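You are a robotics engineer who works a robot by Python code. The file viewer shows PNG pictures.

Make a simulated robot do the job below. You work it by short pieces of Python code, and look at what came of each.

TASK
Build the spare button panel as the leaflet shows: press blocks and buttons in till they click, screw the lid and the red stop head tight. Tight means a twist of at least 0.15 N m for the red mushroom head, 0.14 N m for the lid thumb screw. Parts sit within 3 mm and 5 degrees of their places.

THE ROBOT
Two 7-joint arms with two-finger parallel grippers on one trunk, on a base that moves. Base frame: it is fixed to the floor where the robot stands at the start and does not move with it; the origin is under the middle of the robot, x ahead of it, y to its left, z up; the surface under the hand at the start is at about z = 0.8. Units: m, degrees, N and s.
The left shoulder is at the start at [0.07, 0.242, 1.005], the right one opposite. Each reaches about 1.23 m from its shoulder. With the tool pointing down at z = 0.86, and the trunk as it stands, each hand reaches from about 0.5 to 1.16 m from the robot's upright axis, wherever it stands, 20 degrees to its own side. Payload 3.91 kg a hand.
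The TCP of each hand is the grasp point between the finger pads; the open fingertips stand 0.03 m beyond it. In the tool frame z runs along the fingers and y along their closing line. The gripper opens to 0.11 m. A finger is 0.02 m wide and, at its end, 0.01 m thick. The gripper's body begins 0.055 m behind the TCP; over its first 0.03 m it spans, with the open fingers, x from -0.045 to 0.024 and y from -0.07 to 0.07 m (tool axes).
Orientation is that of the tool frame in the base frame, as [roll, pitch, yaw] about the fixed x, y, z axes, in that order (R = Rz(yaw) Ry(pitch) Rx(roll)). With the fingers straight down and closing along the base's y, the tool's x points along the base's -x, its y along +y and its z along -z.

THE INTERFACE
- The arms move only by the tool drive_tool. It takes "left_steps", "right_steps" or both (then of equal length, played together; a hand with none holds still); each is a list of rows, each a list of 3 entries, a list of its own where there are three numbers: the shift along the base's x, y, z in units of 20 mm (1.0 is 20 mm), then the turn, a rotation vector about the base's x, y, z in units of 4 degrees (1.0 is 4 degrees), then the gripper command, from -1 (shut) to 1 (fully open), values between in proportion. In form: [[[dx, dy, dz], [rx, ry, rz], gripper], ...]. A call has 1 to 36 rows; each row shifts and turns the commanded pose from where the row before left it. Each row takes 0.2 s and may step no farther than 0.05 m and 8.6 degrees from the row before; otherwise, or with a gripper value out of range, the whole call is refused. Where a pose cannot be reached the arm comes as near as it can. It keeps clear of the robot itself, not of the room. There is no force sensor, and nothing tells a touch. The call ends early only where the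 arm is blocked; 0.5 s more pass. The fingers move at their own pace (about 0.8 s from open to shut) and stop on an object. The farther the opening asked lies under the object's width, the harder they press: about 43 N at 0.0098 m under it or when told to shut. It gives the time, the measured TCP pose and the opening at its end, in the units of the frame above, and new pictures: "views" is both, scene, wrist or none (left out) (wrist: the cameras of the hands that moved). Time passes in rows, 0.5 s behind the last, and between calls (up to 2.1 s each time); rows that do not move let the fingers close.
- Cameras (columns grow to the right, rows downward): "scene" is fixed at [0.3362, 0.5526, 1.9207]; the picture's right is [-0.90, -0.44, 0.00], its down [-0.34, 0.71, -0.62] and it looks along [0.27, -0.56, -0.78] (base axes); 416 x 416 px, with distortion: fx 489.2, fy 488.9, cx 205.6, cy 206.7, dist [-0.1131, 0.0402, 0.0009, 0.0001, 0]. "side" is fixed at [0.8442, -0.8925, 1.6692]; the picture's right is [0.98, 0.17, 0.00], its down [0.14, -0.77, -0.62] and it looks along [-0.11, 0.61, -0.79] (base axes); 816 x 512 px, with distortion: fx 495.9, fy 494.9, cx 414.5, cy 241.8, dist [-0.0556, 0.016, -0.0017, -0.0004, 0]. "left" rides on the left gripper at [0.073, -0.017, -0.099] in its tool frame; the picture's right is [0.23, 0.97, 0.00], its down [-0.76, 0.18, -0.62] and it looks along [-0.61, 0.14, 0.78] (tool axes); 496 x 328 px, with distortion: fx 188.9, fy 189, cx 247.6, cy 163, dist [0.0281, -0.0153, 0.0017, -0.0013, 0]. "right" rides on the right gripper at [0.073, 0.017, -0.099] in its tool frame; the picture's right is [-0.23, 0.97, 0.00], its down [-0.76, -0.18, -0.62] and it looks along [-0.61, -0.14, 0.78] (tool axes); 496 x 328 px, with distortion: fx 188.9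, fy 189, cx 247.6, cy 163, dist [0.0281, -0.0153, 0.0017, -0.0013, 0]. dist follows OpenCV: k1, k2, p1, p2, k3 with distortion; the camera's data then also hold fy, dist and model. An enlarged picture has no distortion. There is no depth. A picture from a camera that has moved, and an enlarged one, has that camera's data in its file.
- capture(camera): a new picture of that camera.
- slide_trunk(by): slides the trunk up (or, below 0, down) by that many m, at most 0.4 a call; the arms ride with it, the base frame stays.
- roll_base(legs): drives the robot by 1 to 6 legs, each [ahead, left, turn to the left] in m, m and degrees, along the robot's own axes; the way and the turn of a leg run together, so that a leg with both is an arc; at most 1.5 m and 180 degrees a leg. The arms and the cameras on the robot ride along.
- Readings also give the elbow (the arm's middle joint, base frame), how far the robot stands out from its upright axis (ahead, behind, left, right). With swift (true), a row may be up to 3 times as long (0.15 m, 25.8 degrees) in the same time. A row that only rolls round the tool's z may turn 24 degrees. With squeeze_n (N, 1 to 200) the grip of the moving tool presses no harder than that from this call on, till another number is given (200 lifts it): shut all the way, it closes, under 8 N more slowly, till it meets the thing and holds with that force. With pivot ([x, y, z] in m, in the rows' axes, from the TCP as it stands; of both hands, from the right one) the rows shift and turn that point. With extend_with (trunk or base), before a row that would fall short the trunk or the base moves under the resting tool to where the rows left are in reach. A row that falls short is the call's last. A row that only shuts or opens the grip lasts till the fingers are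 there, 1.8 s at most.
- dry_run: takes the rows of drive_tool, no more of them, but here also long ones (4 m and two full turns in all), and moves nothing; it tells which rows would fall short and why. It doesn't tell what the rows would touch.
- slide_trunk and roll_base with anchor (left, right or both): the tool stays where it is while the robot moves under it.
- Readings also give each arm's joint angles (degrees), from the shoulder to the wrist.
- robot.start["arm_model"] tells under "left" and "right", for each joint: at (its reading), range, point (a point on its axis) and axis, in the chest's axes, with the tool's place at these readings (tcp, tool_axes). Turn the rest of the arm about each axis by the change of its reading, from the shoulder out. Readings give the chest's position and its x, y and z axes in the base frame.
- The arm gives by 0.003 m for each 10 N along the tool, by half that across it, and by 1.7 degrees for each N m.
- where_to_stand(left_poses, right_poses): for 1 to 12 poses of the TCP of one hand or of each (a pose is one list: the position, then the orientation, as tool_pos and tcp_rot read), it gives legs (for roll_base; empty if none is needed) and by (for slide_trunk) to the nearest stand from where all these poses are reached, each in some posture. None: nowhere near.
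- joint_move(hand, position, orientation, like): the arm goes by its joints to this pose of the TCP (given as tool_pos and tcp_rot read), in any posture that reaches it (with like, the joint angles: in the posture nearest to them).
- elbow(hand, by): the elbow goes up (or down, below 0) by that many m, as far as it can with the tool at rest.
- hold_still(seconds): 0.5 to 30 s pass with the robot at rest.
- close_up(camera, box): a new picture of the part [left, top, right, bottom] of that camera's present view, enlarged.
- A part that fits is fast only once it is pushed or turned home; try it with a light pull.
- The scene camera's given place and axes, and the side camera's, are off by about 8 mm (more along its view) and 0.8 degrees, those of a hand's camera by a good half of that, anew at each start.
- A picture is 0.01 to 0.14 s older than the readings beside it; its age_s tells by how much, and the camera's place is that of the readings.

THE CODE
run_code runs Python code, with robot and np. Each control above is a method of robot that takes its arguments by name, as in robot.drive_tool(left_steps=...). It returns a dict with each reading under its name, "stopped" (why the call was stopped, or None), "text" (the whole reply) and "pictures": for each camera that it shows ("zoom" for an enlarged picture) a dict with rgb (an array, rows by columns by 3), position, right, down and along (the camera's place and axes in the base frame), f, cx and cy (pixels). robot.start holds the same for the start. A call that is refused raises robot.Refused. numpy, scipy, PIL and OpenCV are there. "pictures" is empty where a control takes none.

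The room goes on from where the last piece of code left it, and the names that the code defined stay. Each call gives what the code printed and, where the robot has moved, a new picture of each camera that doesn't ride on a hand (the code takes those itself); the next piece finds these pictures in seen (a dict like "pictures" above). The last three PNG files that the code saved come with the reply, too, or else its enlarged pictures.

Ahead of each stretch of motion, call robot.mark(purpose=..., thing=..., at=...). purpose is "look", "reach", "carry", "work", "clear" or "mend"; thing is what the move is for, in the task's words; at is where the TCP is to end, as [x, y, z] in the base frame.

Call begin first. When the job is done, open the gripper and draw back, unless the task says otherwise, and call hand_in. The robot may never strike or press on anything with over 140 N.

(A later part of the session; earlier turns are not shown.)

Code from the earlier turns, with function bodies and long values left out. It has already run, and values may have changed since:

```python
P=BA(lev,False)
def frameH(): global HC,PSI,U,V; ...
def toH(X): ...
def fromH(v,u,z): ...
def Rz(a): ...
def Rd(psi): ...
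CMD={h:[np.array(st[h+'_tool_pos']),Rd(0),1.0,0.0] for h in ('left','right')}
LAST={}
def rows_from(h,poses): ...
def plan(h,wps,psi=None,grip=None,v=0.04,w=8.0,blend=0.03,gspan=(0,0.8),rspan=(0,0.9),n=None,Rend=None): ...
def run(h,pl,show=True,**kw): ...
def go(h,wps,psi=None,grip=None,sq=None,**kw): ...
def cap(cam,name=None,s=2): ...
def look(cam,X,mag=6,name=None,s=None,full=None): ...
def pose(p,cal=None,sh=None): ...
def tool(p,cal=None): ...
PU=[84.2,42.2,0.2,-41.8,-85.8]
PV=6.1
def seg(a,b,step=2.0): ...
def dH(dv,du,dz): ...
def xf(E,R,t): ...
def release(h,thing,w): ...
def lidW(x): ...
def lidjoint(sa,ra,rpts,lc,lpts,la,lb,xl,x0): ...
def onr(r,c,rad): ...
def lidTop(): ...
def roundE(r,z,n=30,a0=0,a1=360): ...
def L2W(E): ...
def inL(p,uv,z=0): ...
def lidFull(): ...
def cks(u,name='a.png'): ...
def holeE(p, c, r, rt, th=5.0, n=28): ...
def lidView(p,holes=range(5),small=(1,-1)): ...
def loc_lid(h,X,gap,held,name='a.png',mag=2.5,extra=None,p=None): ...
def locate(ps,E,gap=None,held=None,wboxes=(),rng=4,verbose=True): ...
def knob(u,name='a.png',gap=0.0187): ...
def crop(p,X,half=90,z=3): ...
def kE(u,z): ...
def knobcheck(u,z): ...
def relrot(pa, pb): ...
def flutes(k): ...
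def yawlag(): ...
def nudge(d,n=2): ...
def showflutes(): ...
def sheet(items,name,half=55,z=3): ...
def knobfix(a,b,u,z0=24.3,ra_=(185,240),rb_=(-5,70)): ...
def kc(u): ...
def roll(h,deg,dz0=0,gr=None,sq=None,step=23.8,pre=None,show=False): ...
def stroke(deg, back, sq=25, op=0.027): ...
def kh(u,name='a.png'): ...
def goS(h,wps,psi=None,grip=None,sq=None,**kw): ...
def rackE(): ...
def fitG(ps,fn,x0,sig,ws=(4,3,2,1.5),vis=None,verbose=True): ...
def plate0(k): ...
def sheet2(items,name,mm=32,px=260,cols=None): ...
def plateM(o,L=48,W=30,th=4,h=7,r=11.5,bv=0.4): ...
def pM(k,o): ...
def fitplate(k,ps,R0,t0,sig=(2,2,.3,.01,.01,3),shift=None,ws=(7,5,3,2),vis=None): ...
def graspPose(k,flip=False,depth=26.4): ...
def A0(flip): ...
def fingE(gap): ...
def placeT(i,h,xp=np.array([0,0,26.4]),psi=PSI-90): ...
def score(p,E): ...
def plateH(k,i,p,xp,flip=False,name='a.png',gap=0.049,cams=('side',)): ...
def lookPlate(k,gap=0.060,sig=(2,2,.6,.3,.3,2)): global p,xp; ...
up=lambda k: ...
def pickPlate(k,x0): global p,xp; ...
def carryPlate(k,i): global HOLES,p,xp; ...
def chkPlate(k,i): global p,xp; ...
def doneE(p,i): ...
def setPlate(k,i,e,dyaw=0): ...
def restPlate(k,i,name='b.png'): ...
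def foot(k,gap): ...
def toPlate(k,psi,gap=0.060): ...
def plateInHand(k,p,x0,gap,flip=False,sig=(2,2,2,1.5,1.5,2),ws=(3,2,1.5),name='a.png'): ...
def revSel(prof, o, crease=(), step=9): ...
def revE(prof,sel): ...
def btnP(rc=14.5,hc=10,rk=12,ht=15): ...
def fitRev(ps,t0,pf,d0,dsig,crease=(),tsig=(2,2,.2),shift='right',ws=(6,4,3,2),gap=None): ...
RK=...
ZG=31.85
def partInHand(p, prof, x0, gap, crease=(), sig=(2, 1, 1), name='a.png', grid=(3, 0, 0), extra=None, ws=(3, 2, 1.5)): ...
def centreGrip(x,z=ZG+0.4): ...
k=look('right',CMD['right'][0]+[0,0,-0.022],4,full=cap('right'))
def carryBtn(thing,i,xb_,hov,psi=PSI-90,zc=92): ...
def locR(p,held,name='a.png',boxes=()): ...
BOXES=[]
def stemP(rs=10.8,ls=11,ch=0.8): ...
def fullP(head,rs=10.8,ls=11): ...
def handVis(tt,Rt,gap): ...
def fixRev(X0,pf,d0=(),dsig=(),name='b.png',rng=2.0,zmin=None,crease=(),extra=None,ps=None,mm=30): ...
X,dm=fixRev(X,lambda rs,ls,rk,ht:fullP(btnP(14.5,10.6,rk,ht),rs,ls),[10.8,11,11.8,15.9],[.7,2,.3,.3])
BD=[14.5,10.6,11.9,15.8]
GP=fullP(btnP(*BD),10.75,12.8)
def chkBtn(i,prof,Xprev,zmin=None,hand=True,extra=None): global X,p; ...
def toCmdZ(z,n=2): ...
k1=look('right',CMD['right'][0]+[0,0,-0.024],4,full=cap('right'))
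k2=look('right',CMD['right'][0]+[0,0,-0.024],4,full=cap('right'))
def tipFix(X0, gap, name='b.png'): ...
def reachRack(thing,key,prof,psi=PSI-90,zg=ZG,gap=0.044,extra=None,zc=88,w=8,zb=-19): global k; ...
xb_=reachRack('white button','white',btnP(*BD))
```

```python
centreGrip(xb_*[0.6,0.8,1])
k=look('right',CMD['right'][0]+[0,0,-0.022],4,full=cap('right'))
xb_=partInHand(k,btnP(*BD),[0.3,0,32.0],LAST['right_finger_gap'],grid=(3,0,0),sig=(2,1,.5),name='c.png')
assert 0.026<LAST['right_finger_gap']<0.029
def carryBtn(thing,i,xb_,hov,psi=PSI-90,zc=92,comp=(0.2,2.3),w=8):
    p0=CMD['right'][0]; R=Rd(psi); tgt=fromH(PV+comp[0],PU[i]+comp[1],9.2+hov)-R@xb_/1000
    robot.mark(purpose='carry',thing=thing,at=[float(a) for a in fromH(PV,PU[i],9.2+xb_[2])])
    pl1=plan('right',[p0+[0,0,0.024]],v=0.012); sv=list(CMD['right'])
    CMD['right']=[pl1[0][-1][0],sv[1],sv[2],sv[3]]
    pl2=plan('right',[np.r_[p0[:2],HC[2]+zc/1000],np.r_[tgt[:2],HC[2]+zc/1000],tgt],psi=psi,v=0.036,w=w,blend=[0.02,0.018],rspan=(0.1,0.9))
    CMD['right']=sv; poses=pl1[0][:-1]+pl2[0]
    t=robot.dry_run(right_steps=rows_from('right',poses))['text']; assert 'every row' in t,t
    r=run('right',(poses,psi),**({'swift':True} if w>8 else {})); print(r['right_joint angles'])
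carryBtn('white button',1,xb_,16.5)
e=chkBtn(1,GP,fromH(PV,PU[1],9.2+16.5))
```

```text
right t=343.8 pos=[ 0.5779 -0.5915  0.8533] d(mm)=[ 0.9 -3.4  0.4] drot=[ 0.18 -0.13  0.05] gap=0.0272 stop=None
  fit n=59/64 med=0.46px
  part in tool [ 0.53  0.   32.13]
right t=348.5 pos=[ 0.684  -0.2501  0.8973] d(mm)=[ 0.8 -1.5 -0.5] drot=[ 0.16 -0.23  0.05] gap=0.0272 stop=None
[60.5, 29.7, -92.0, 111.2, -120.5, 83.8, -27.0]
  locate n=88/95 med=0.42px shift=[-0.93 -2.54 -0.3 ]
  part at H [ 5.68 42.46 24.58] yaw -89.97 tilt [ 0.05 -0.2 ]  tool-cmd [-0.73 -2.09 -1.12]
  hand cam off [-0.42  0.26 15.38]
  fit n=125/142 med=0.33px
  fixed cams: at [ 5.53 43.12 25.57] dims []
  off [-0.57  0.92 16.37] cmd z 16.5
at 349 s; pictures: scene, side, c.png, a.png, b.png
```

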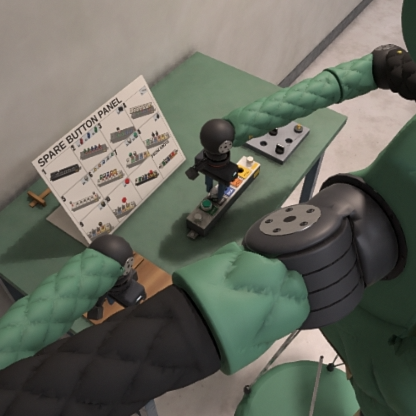

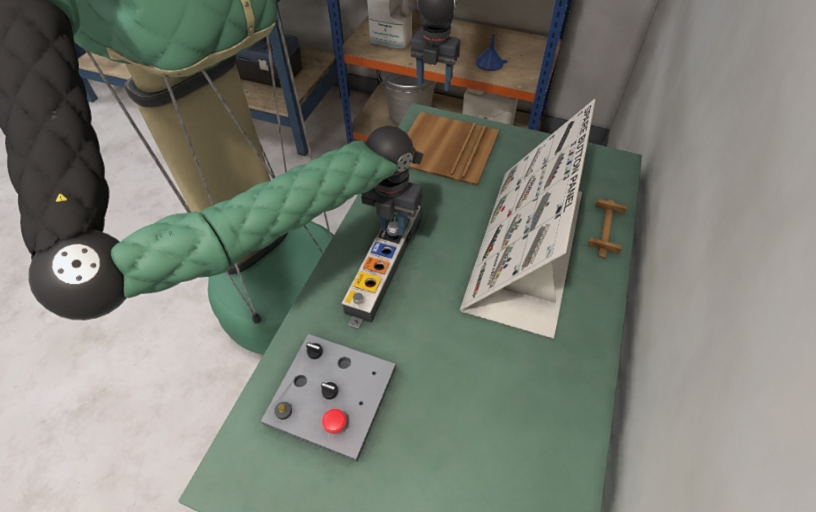

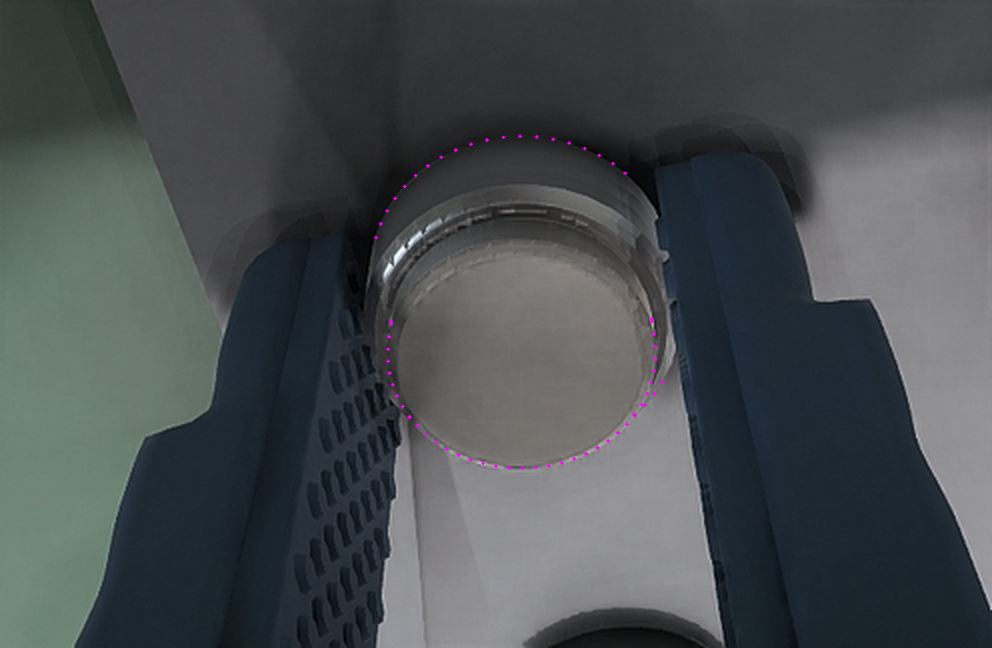

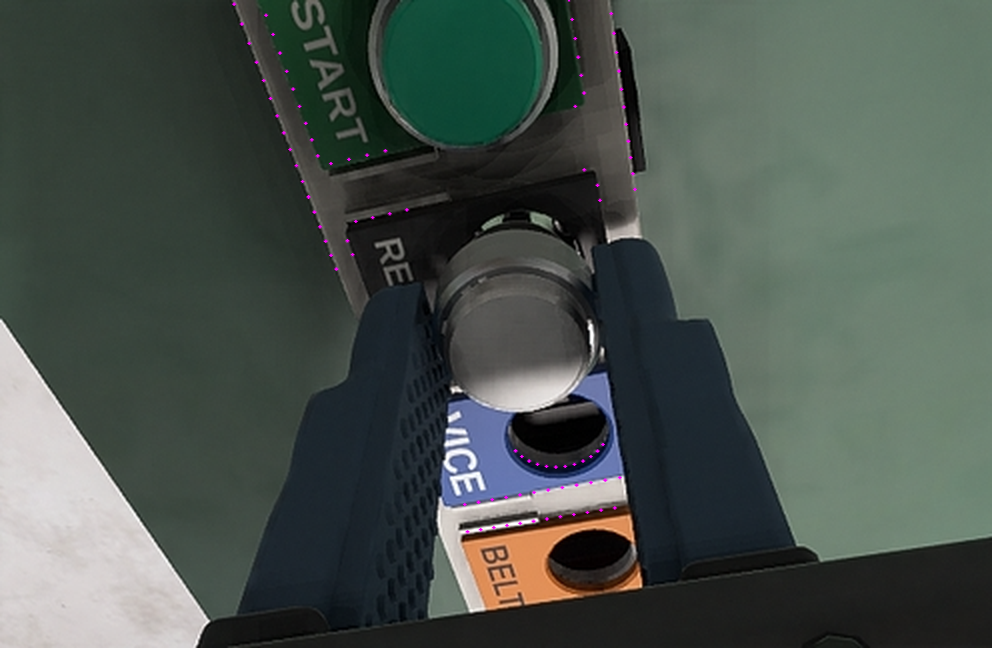

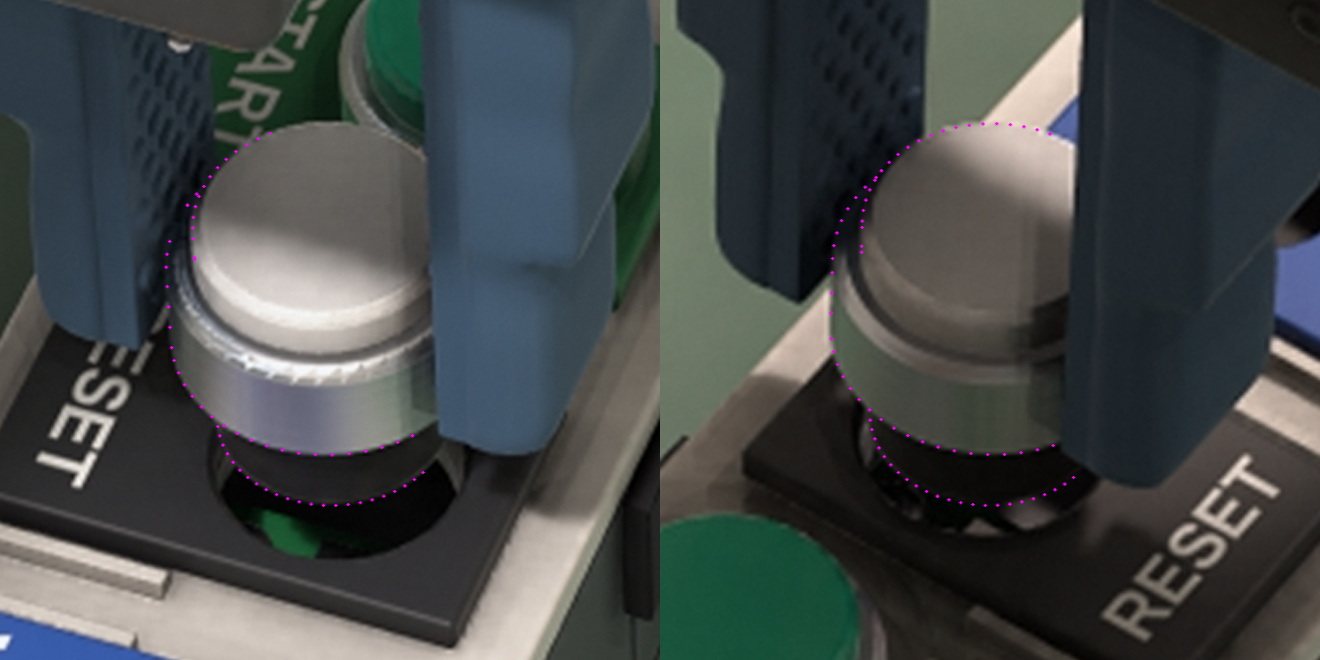

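```python
def pressBtn(thing,i,e,prof,corr=None,extra=None,push=5.5,pull=1.4):
    p0=CMD['right'][0]; c=np.array(corr if corr is not None else [-e[0],-e[1]*0.6]); z0=e[2]
    robot.mark(purpose='work',thing=thing,at=[float(a) for a in fromH(PV,PU[i],9.2+xb_[2])])
    zs=[z0-1.0,z0-3.5,9.5,6,2.5,0,-2,-4,-push]; zs=[z for j,z in enumerate(zs) if j<2 or z<z0-5]
    R,g,ps=CMD['right'][1:]
    run('right',([(p0+dH(c[0],c[1],z-z0),R,g) for z in zs],ps))
    e1=chkBtn(i,prof,fromH(PV,PU[i],9.3),zmin=-0.01,hand=False,extra=extra)
    if abs(e1[2])>0.6: print('NOT SEATED'); return e1
    go('right',[CMD['right'][0]+dH(0,0,push+pull)],n=3)
    e2=chkBtn(i,prof,X,zmin=-0.01,hand=False,extra=extra); print('rise',round(e2[2]-e1[2],2)); return e2
e=pressBtn('white button',1,e,GP,corr=[0.5,-0.4])
```

```text
right t=350.5 pos=[ 0.6834 -0.2509  0.8809] d(mm)=[-0.3 -1.8  4.9] drot=[-0.08  0.12 -0.05] gap=0.0272 stop=None
  fit n=85/98 med=0.38px
  fixed cams: at [ 5.97 41.59  9.25] dims []
  off [-0.13 -0.61  0.05] cmd z -5.37
right t=351.3 pos=[ 0.6835 -0.2509  0.8809] d(mm)=[-0.2 -1.8 -2. ] drot=[-0.08  0.12 -0.05] gap=0.0272 stop=None
  fit n=87/98 med=0.40px
  fixed cams: at [ 5.98 41.58  9.28] dims []
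  off [-0.12 -0.62  0.08] cmd z 1.53
rise 0.03
at 351 s; pictures: scene, side, b.png
```

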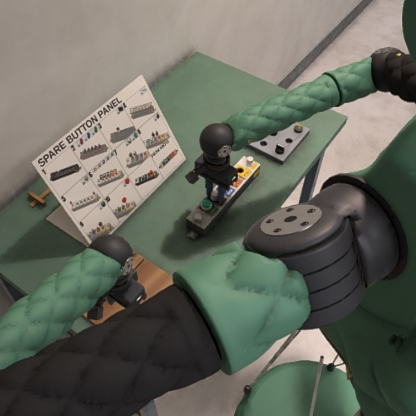

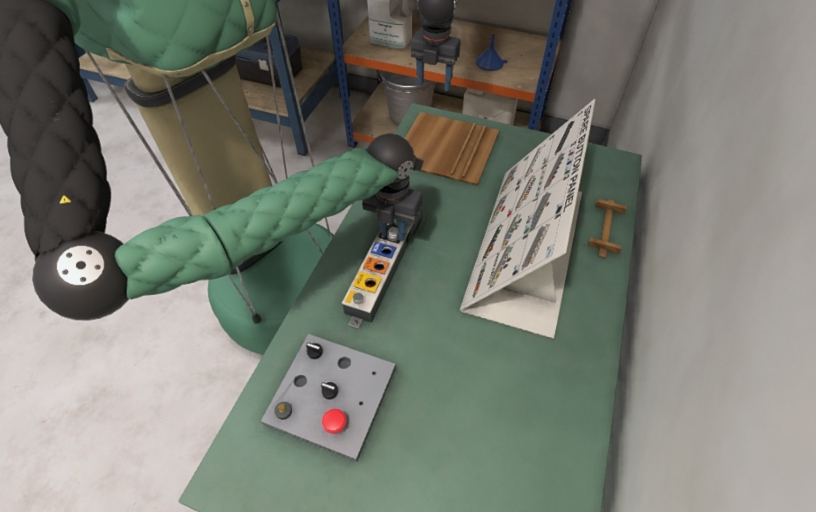

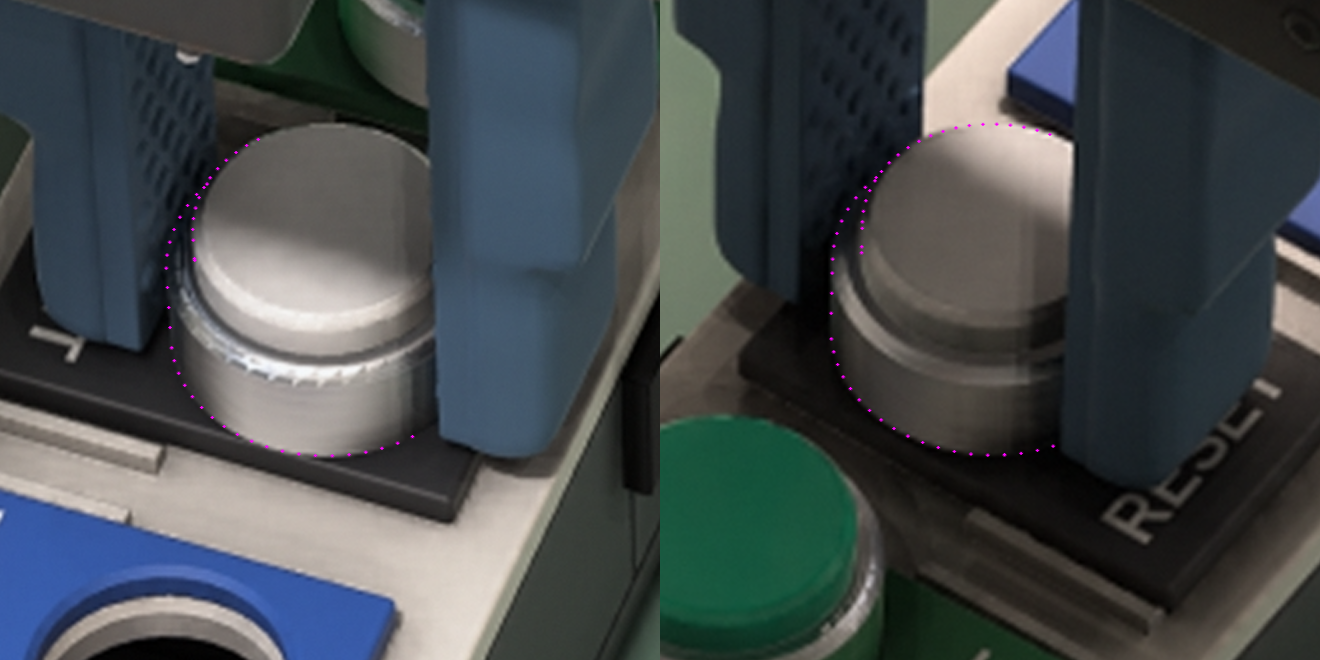

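```python
FS=cap('side'); FSc=cap('scene')
def colP(rc=14.5,hc=10): return [(0,0),(rc,0),(rc,hc-0.8),(rc-0.8,hc),(0,hc)]
def stripeE(L=22,W=3,z=26.3): return np.vstack([seg((-L/2+1,s*W/2,z),(L/2-1,s*W/2,z),2) for s in (1,-1)]+[seg((s*L/2,-W/2+.5,z),(s*L/2,W/2-.5,z),.6)[:2] for s in (1,-1)])
it=[]
for key in ('sel1','sel2'):
    B=fromH(*RK[key],-19); ps=[look('side',B+[0,0,0.012],12,full=FS),look('scene',B+[0,0,0.012],12,full=FSc)]
    print(key,toH(P[key+'n']).round(1),toH(P[key+'f']).round(1))
    S={}
    for q in ps:
        s=revSel(colP(),(pose(q)[1]-B)*1000,(),6); S[id(q)]=s[revE(colP(),s)[:,2]<8.5]
    def fn(q,x):
        E=stripeE(22,3,0); E[:,0]*=x[6]/22; E[:,1]*=x[7]/3; E[:,2]=x[5]
        return np.vstack([xf(revE(colP(x[3]),S[id(q)]),np.eye(3),B+x[:3]/1000),xf(E,Rz(PSI+x[4]),B+x[:3]/1000+dH(x[8],0,0))])
    x=fitG(ps,fn,[0,0,0,14.5,0,26.3,22,3,0],[1,1,.3,.5,5,1,2,1,1],ws=(5,3,2,1.5)); print(x.round(2), toH(B+x[:3]/1000).round(2))
    it+=[(q,B+[0,0,0.012],fn(q,x)) for q in ps]
sheet2(it,'a.png',24,280,2)
```

```text
sel1 [ -52.5 -250.3    6.9] [ -28.7 -250.7    7.8]
  fit n=117/117 med=0.15px
[ 0.51  0.32  0.41 14.34 -0.1  26.19 23.14  3.17 -0.01] [ -40.05 -250.    -18.59]
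sel2 [   8.  -310.6    7.1] [  31.2 -310.6    7.5]
  fit n=80/118 med=0.16px
[ 0.27  0.19  0.31 14.21 -0.16 26.6  23.09  3.13 -0.09] [  19.73 -310.17  -18.69]
at 351 s; pictures: a.png
```

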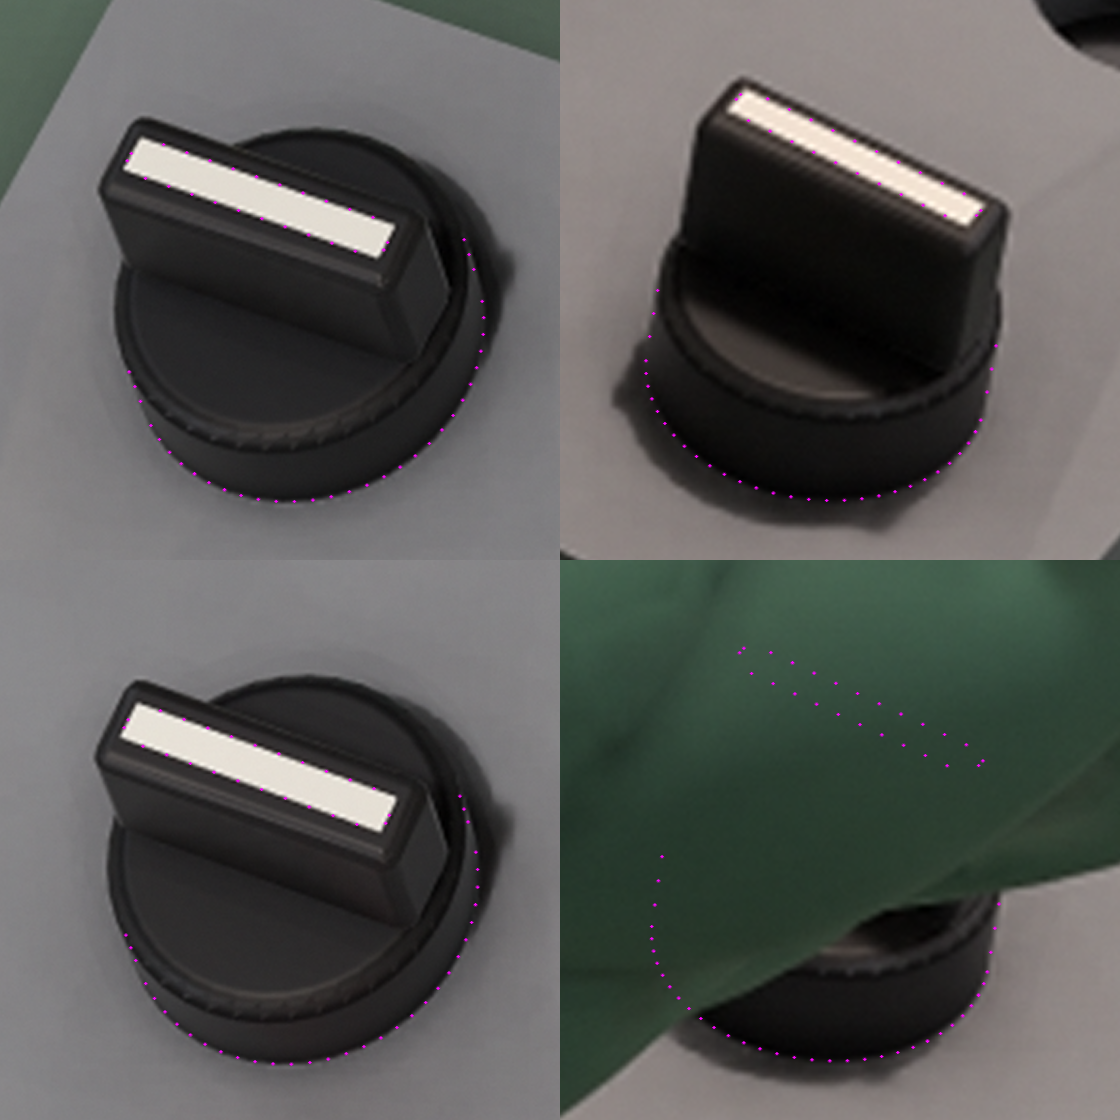

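```python
RK['sel1']=(-40.2,-250.1); RK['sel2']=(19.7,-310.2)
BOXES.append(([PV-14,PU[1]-14,9],[PV+14,PU[1]+14,25]))
ST=stripeE(23.1,3.15,26.4); STy=np.c_[ST[:,:3]@Rz(90).T,ST[:,3:]@Rz(90).T]; STw=np.c_[ST[:,:3]@Rz(PSI).T,ST[:,3:]@Rz(PSI).T]
SH_=colP(14.4,10); SP=fullP(SH_,10.75,12.8)
release('right','white button',0.044); print(LAST['right_tool_pos'])
xb_=reachRack('selector switch','sel1',SH_,extra=STy,zc=92)
```

```text
right t=352.1 pos=[ 0.6849 -0.2499  0.8812] d(mm)=[ 1.2 -0.8 -1.7] drot=[-0.16  0.23 -0.05] gap=0.0445 stop=None
[0.6849, -0.2499, 0.8812]
right t=355.9 pos=[ 0.5869 -0.5308  0.8528] d(mm)=[-1.3 -1.4 -0.5] drot=[-0.16  0.23 -0.05] gap=0.0445 stop=None
[59.0, 53.9, -91.2, 107.5, -116.7, 71.2, -52.2]
  predicted [-0.67  0.74 32.41]
  fit n=77/89 med=0.40px
  part in tool [ 0.04  1.4  32.19]
at 356 s; pictures: scene, side, a.png
```

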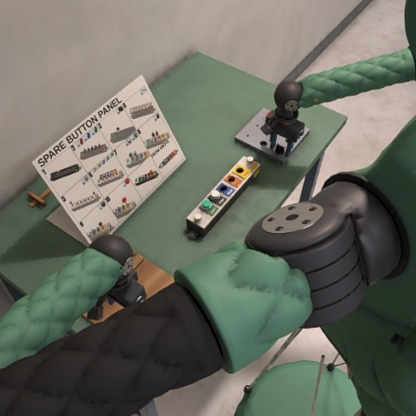

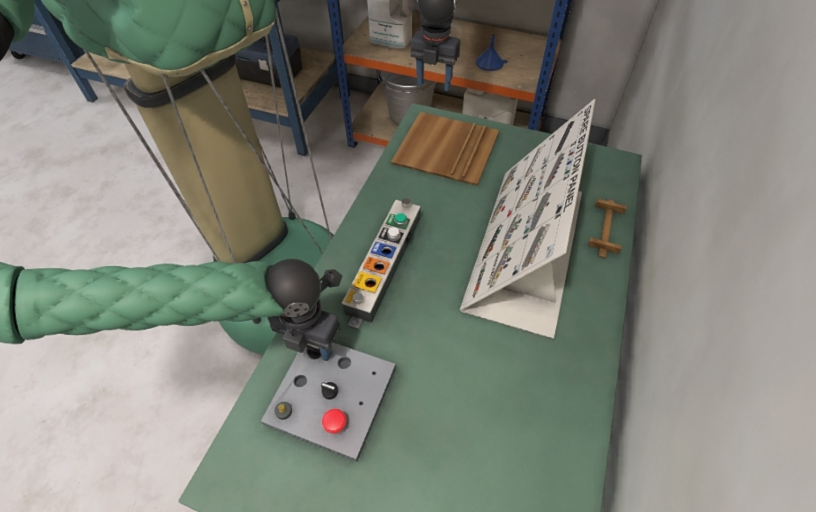

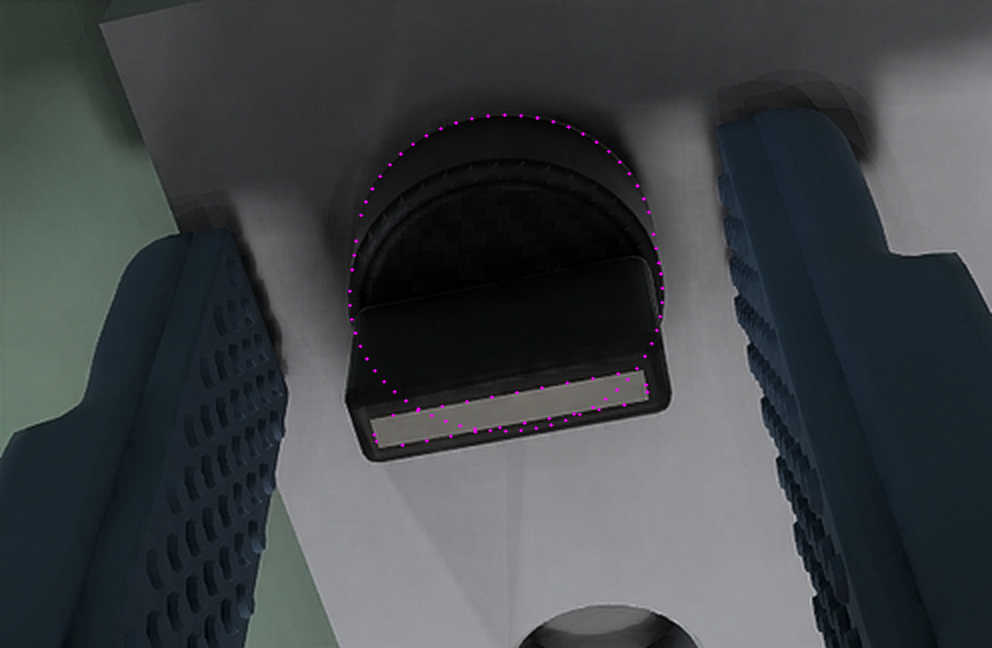

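```python
centreGrip(xb_*[0.6,0.85,1])
k=look('right',CMD['right'][0]+[0,0,-0.022],4,full=cap('right'))
xb_=partInHand(k,SH_,[0.1,0,32.0],LAST['right_finger_gap'],grid=(3,0,0),sig=(2,1,.5),name='c.png',extra=STy)
assert 0.026<LAST['right_finger_gap']<0.029
BBOX=([-15,-15,4],[15,15,47])
carryBtn('selector switch',2,xb_,16.5,comp=(0.5,1.9))
e=chkBtn(2,SP,fromH(PV,PU[2],9.2+16.5),extra=lambda q:STw)
```

```text
right t=356.9 pos=[ 0.5905 -0.5315  0.8522] d(mm)=[ 1.1 -1.9 -1.1] drot=[-0.   -0.   -0.05] gap=0.0276 stop=None
  fit n=53/65 med=0.21px
  part in tool [-0.51 -0.17 32.29]
right t=360.2 pos=[ 0.6778 -0.2905  0.898 ] d(mm)=[ 1.2 -1.  -0. ] drot=[ 0.08 -0.12 -0.05] gap=0.0276 stop=None
[60.8, 33.2, -91.5, 111.3, -119.6, 82.7, -30.3]
  locate n=85/86 med=0.30px shift=[-0.83 -0.6   0.79]
  part at H [ 6.8   1.41 26.1 ] yaw -89.99 tilt [-0.02 -0.02]  tool-cmd [ 0.19 -0.69  0.4 ]
  hand cam off [ 0.7   1.21 16.9 ]
  fit n=119/137 med=0.41px
  fixed cams: at [ 6.71  1.93 27.1 ] dims []
  off [ 0.61  1.73 17.9 ] cmd z 16.5
at 360 s; pictures: scene, side, c.png, a.png, b.png
```

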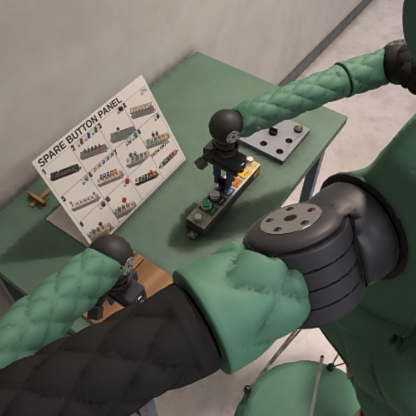

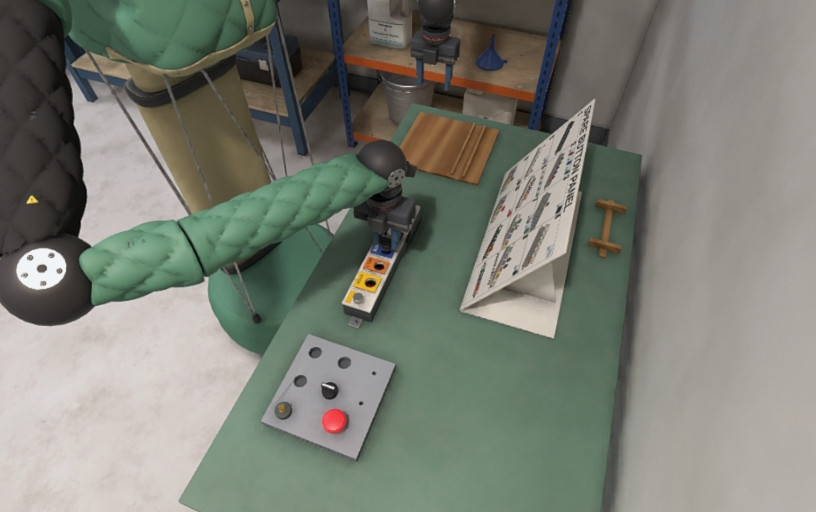

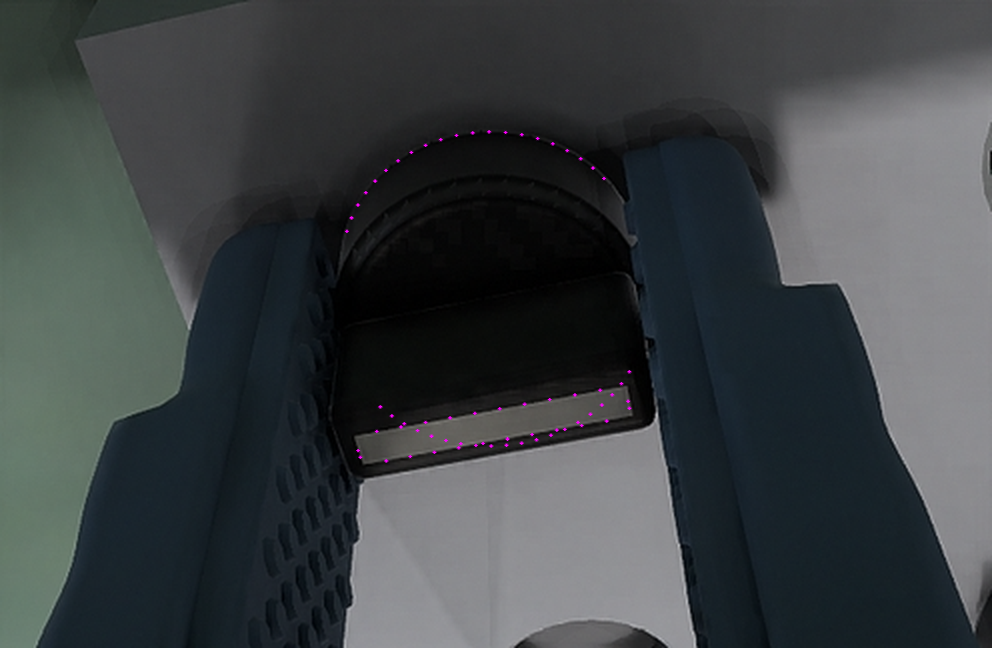

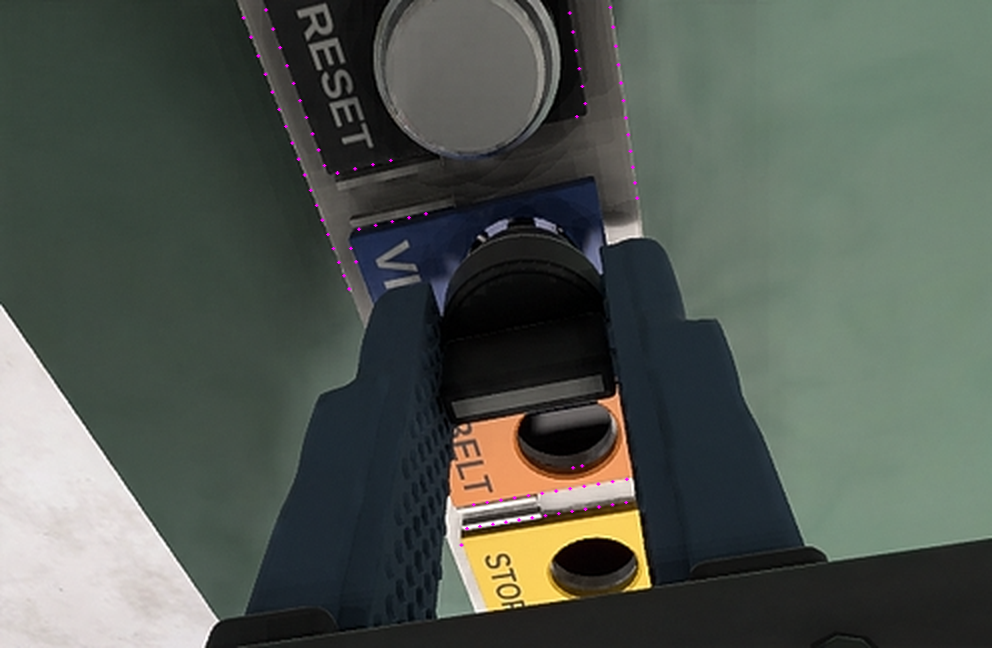

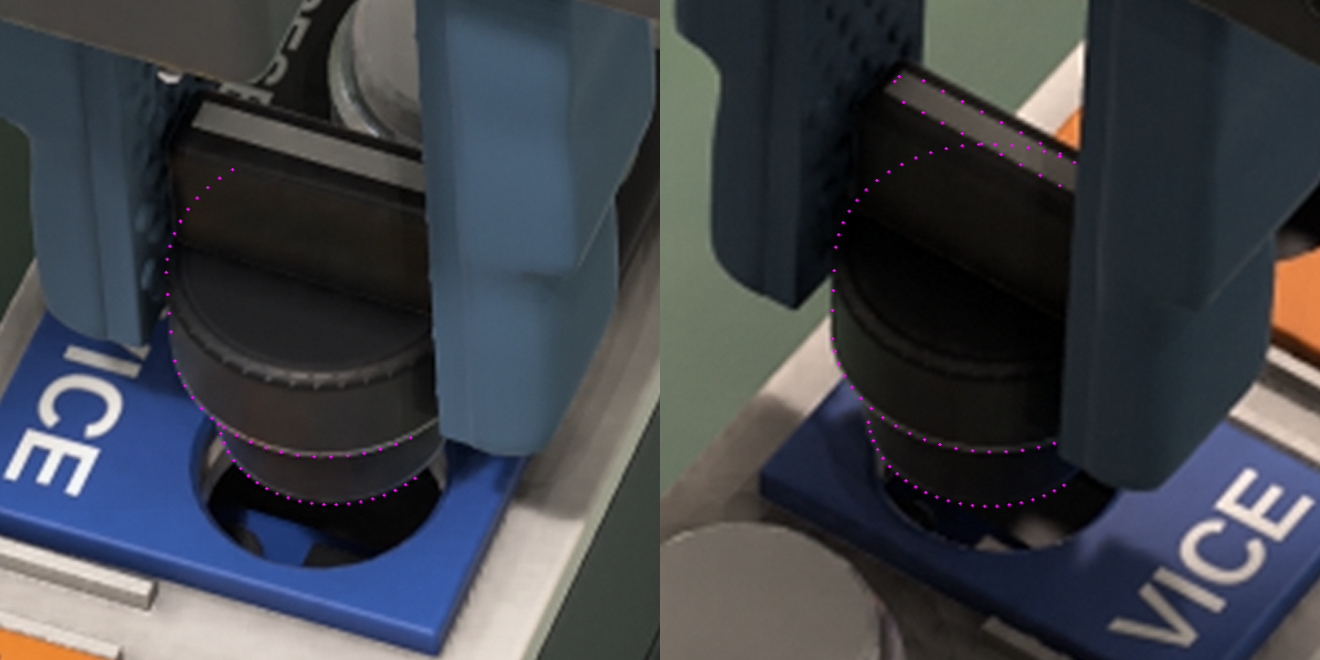

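```python
e=pressBtn('selector switch',2,e,SP,corr=[-0.6,-1.2],extra=lambda q:STw,push=4.8,pull=2.3)
```

```text
right t=362.1 pos=[ 0.6766 -0.2908  0.8813] d(mm)=[ 0.8 -0.3  6. ] drot=[-0.1   0.02  0.05] gap=0.0276 stop=None
  fit n=73/90 med=0.23px
  fixed cams: at [ 6.02 -0.15  9.35] dims []
  off [-0.08 -0.35  0.15] cmd z -6.2
right t=362.9 pos=[ 0.6766 -0.2908  0.8813] d(mm)=[ 0.8 -0.3 -1.1] drot=[-0.1   0.02 -0.05] gap=0.0276 stop=None
  fit n=79/92 med=0.25px
  fixed cams: at [ 6.03 -0.16  9.37] dims []
  off [-0.07 -0.36  0.17] cmd z 0.9
rise 0.01
at 363 s; pictures: scene, side, b.png
```

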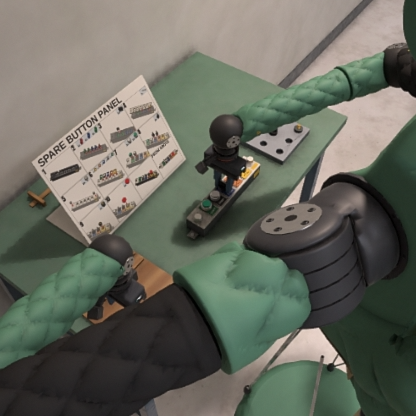

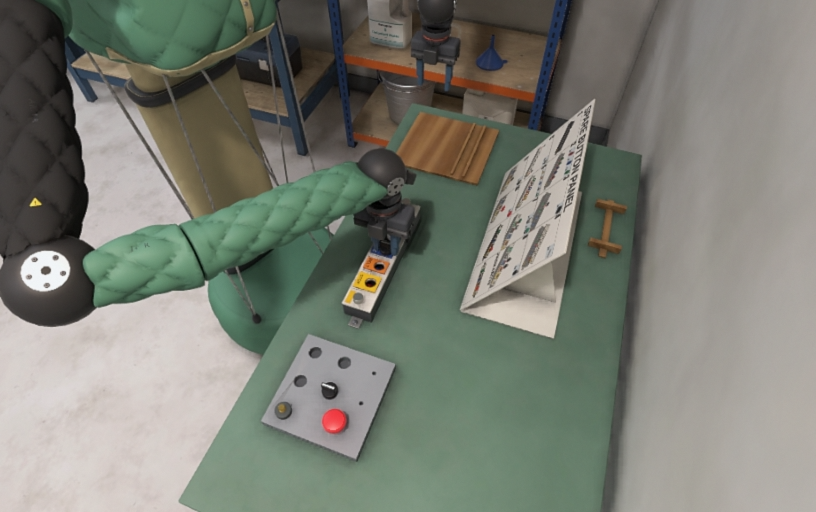

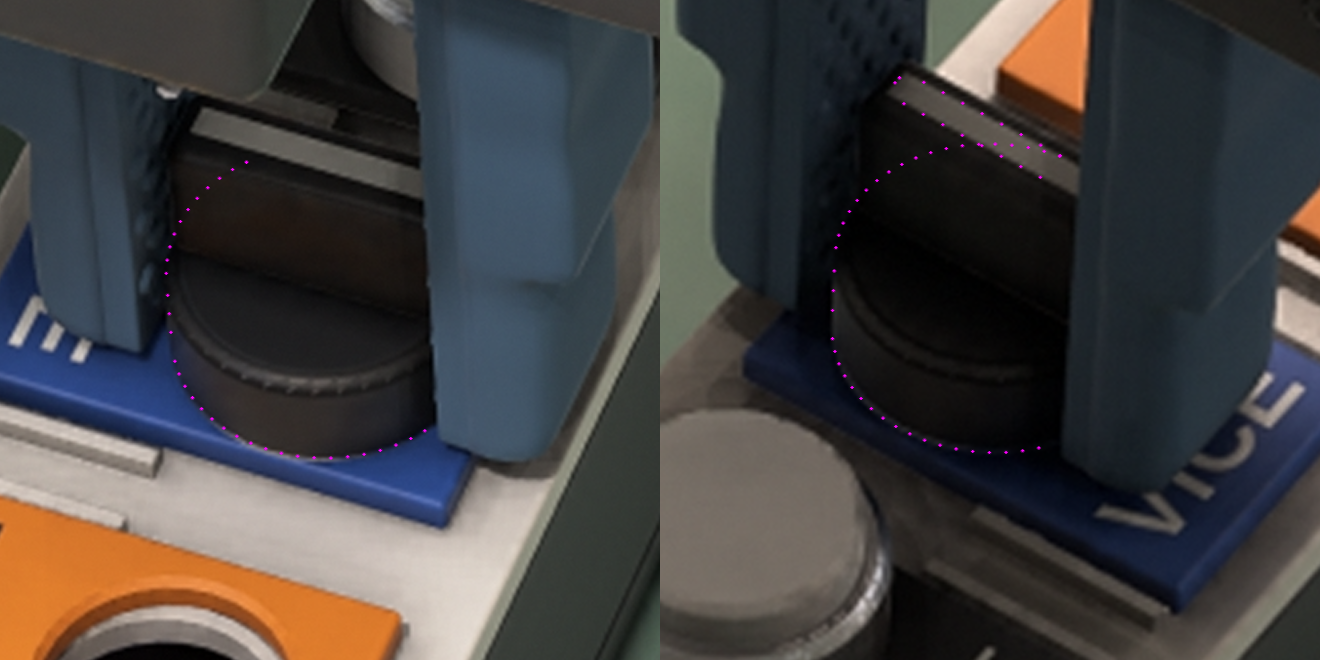

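```python
def releaseChk(thing,prof,extra=None,gap=0.044):
    k1=look('right',CMD['right'][0]+[0,0,-0.022],4,full=cap('right'))
    x1=partInHand(k1,prof,xb_,0.028,grid=(0,0,0),sig=(1,1,2),name=None,extra=extra)
    s1=look('side',CMD['right'][0]+[0,0,-0.02],12); c1=look('scene',CMD['right'][0]+[0,0,0.05],12)
    release('right',thing,gap)
    k2=look('right',CMD['right'][0]+[0,0,-0.022],4,full=cap('right'))
    x2=partInHand(k2,prof,xb_+[0,0,1],gap,grid=(2,2,2),sig=(2,2,2),name='a.png',extra=extra); print('spring',(x2-x1).round(2))
releaseChk('selector switch',SH_,STy)
```

```text
fit n=52/65 med=0.19px
  part in tool [ 0.19  0.   31.26]
right t=363.8 pos=[ 0.6777 -0.291   0.8818] d(mm)=[ 1.9 -0.5 -0.6] drot=[-0.08  0.12  0.05] gap=0.0444 stop=None
  fit n=69/88 med=0.25px
  part in tool [-0.75 -0.75 32.68]
spring [-0.94 -0.76  1.42]
at 364 s; pictures: scene, side, a.png
```

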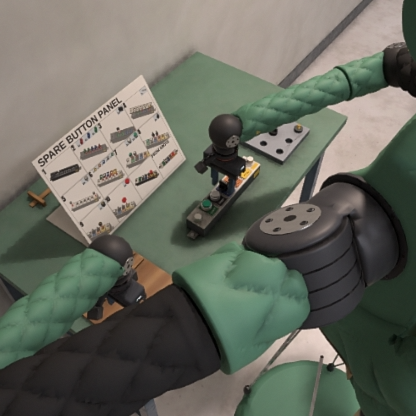

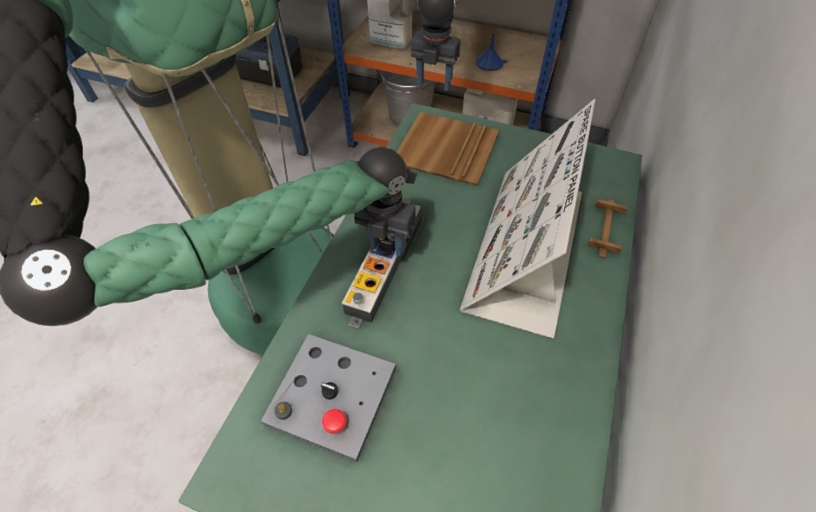

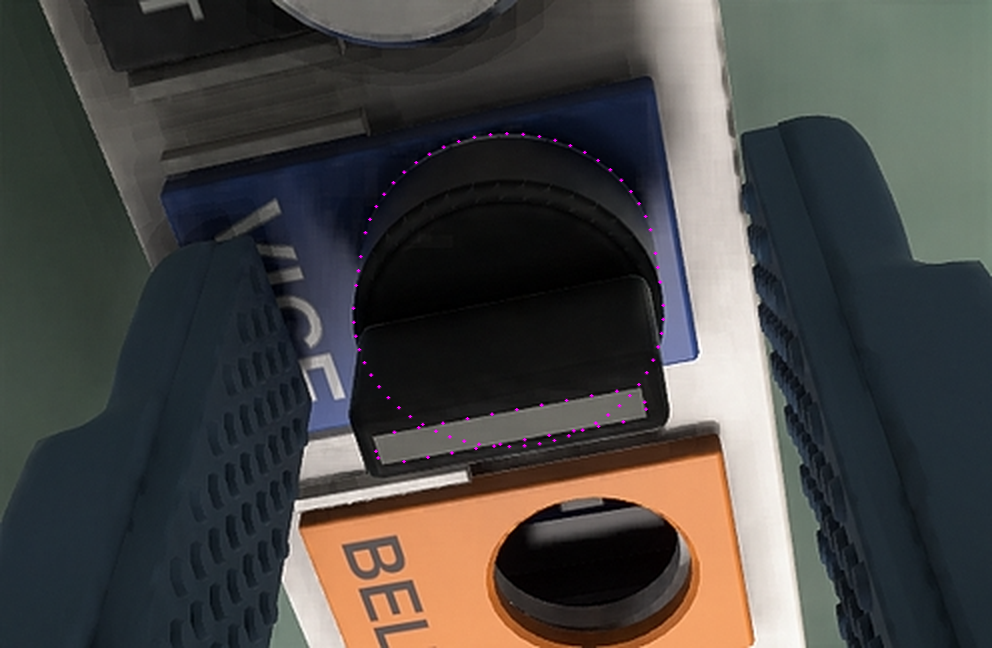

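```python
BOXES.append(([PV-14,PU[2]-14,9],[PV+14,PU[2]+14,19])); BOXES.append(([PV-14,PU[2]-4,9],[PV+14,PU[2]+4,36]))
xb_=reachRack('selector switch','sel2',SH_,extra=STy,zc=92)
```

```text
right t=367.0 pos=[ 0.6375 -0.599   0.8533] d(mm)=[ 0.5 -0.1  0. ] drot=[-0.06  0.21  0.05] gap=0.0444 stop=None
[60.8, 51.4, -89.3, 97.0, -111.9, 70.4, -61.2]
  predicted [-1.38 -0.98 30.9 ]
  fit n=71/88 med=0.35px
  part in tool [-1.34 -0.3  31.71]
at 367 s; pictures: scene, side, a.png
```

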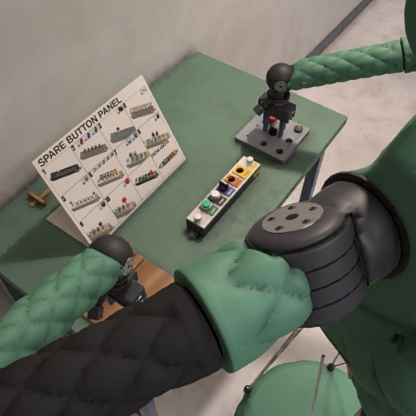

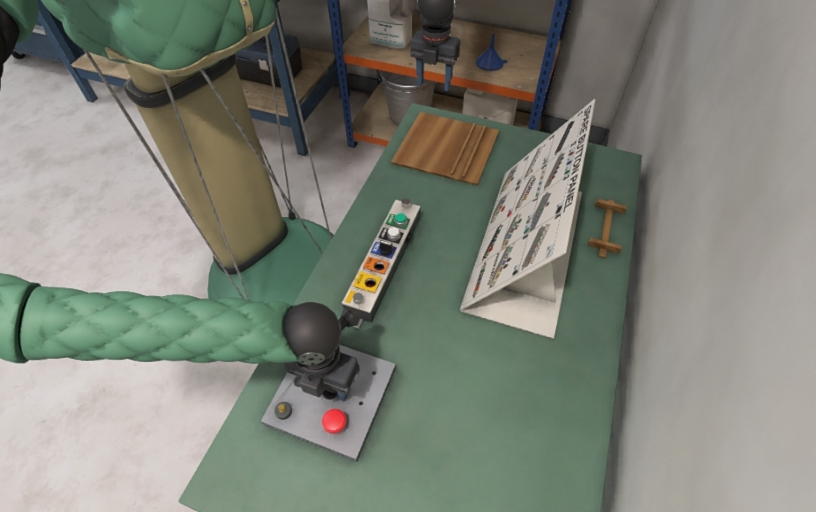

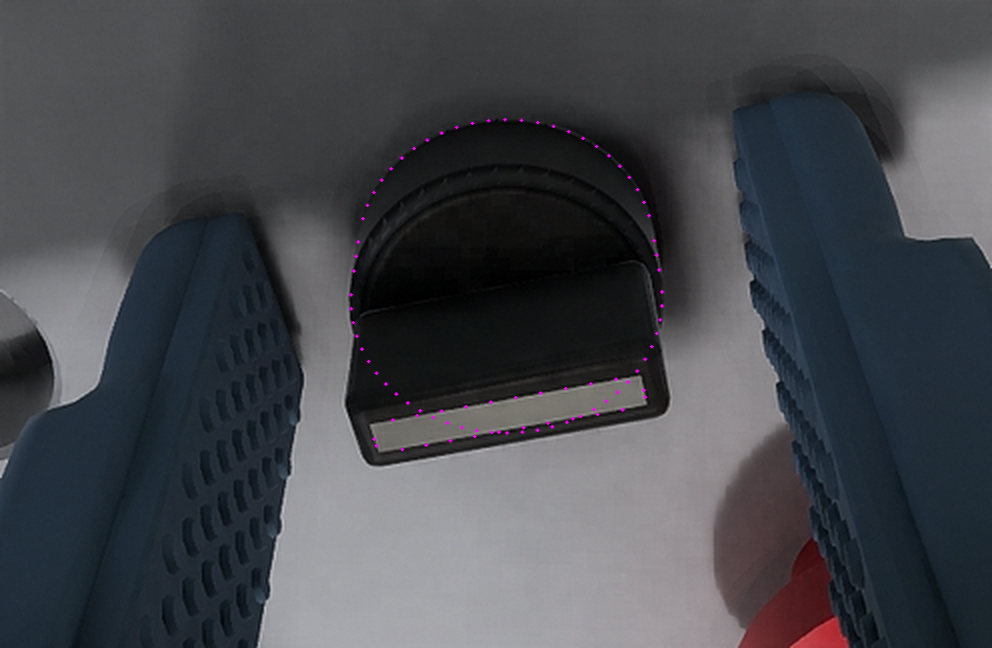

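```python
centreGrip(xb_*[0.8,0.85,1])
k=look('right',CMD['right'][0]+[0,0,-0.022],4,full=cap('right'))
xb_=partInHand(k,SH_,[-0.2,0,32.0],LAST['right_finger_gap'],grid=(3,0,0),sig=(2,1,.5),name='c.png',extra=STy)
assert 0.026<LAST['right_finger_gap']<0.029
carryBtn('selector switch',3,xb_,16.0,comp=(0.2,1.2))
e=chkBtn(3,SP,fromH(PV,PU[3],9.2+16.5),extra=lambda q:STw)
```

```text
right t=368.1 pos=[ 0.6384 -0.5993  0.8542] d(mm)=[1.9 0.6 0.4] drot=[-0.26  0.25 -0.05] gap=0.0273 stop=None
  fit n=55/65 med=0.38px
  part in tool [ 0.31 -0.12 32.6 ]
right t=371.6 pos=[ 0.6694 -0.3324  0.8977] d(mm)=[ 0.6 -0.1 -0.1] drot=[-0.02 -0.1  -0.05] gap=0.0273 stop=None
[61.1, 36.9, -91.1, 111.3, -118.9, 81.3, -33.8]
  locate n=100/100 med=0.52px shift=[-0.6  -1.1  -0.37]
  part at H [  6.43 -40.98  24.58] yaw -89.90 tilt [-0.1  -0.08]  tool-cmd [ 0.07 -0.34 -0.62]
  hand cam off [ 0.33  0.82 15.38]
  fit n=119/139 med=0.39px
  fixed cams: at [  6.45 -40.61  25.29] dims []
  off [ 0.35  1.19 16.09] cmd z 16.0
at 372 s; pictures: scene, side, c.png, a.png, b.png
```

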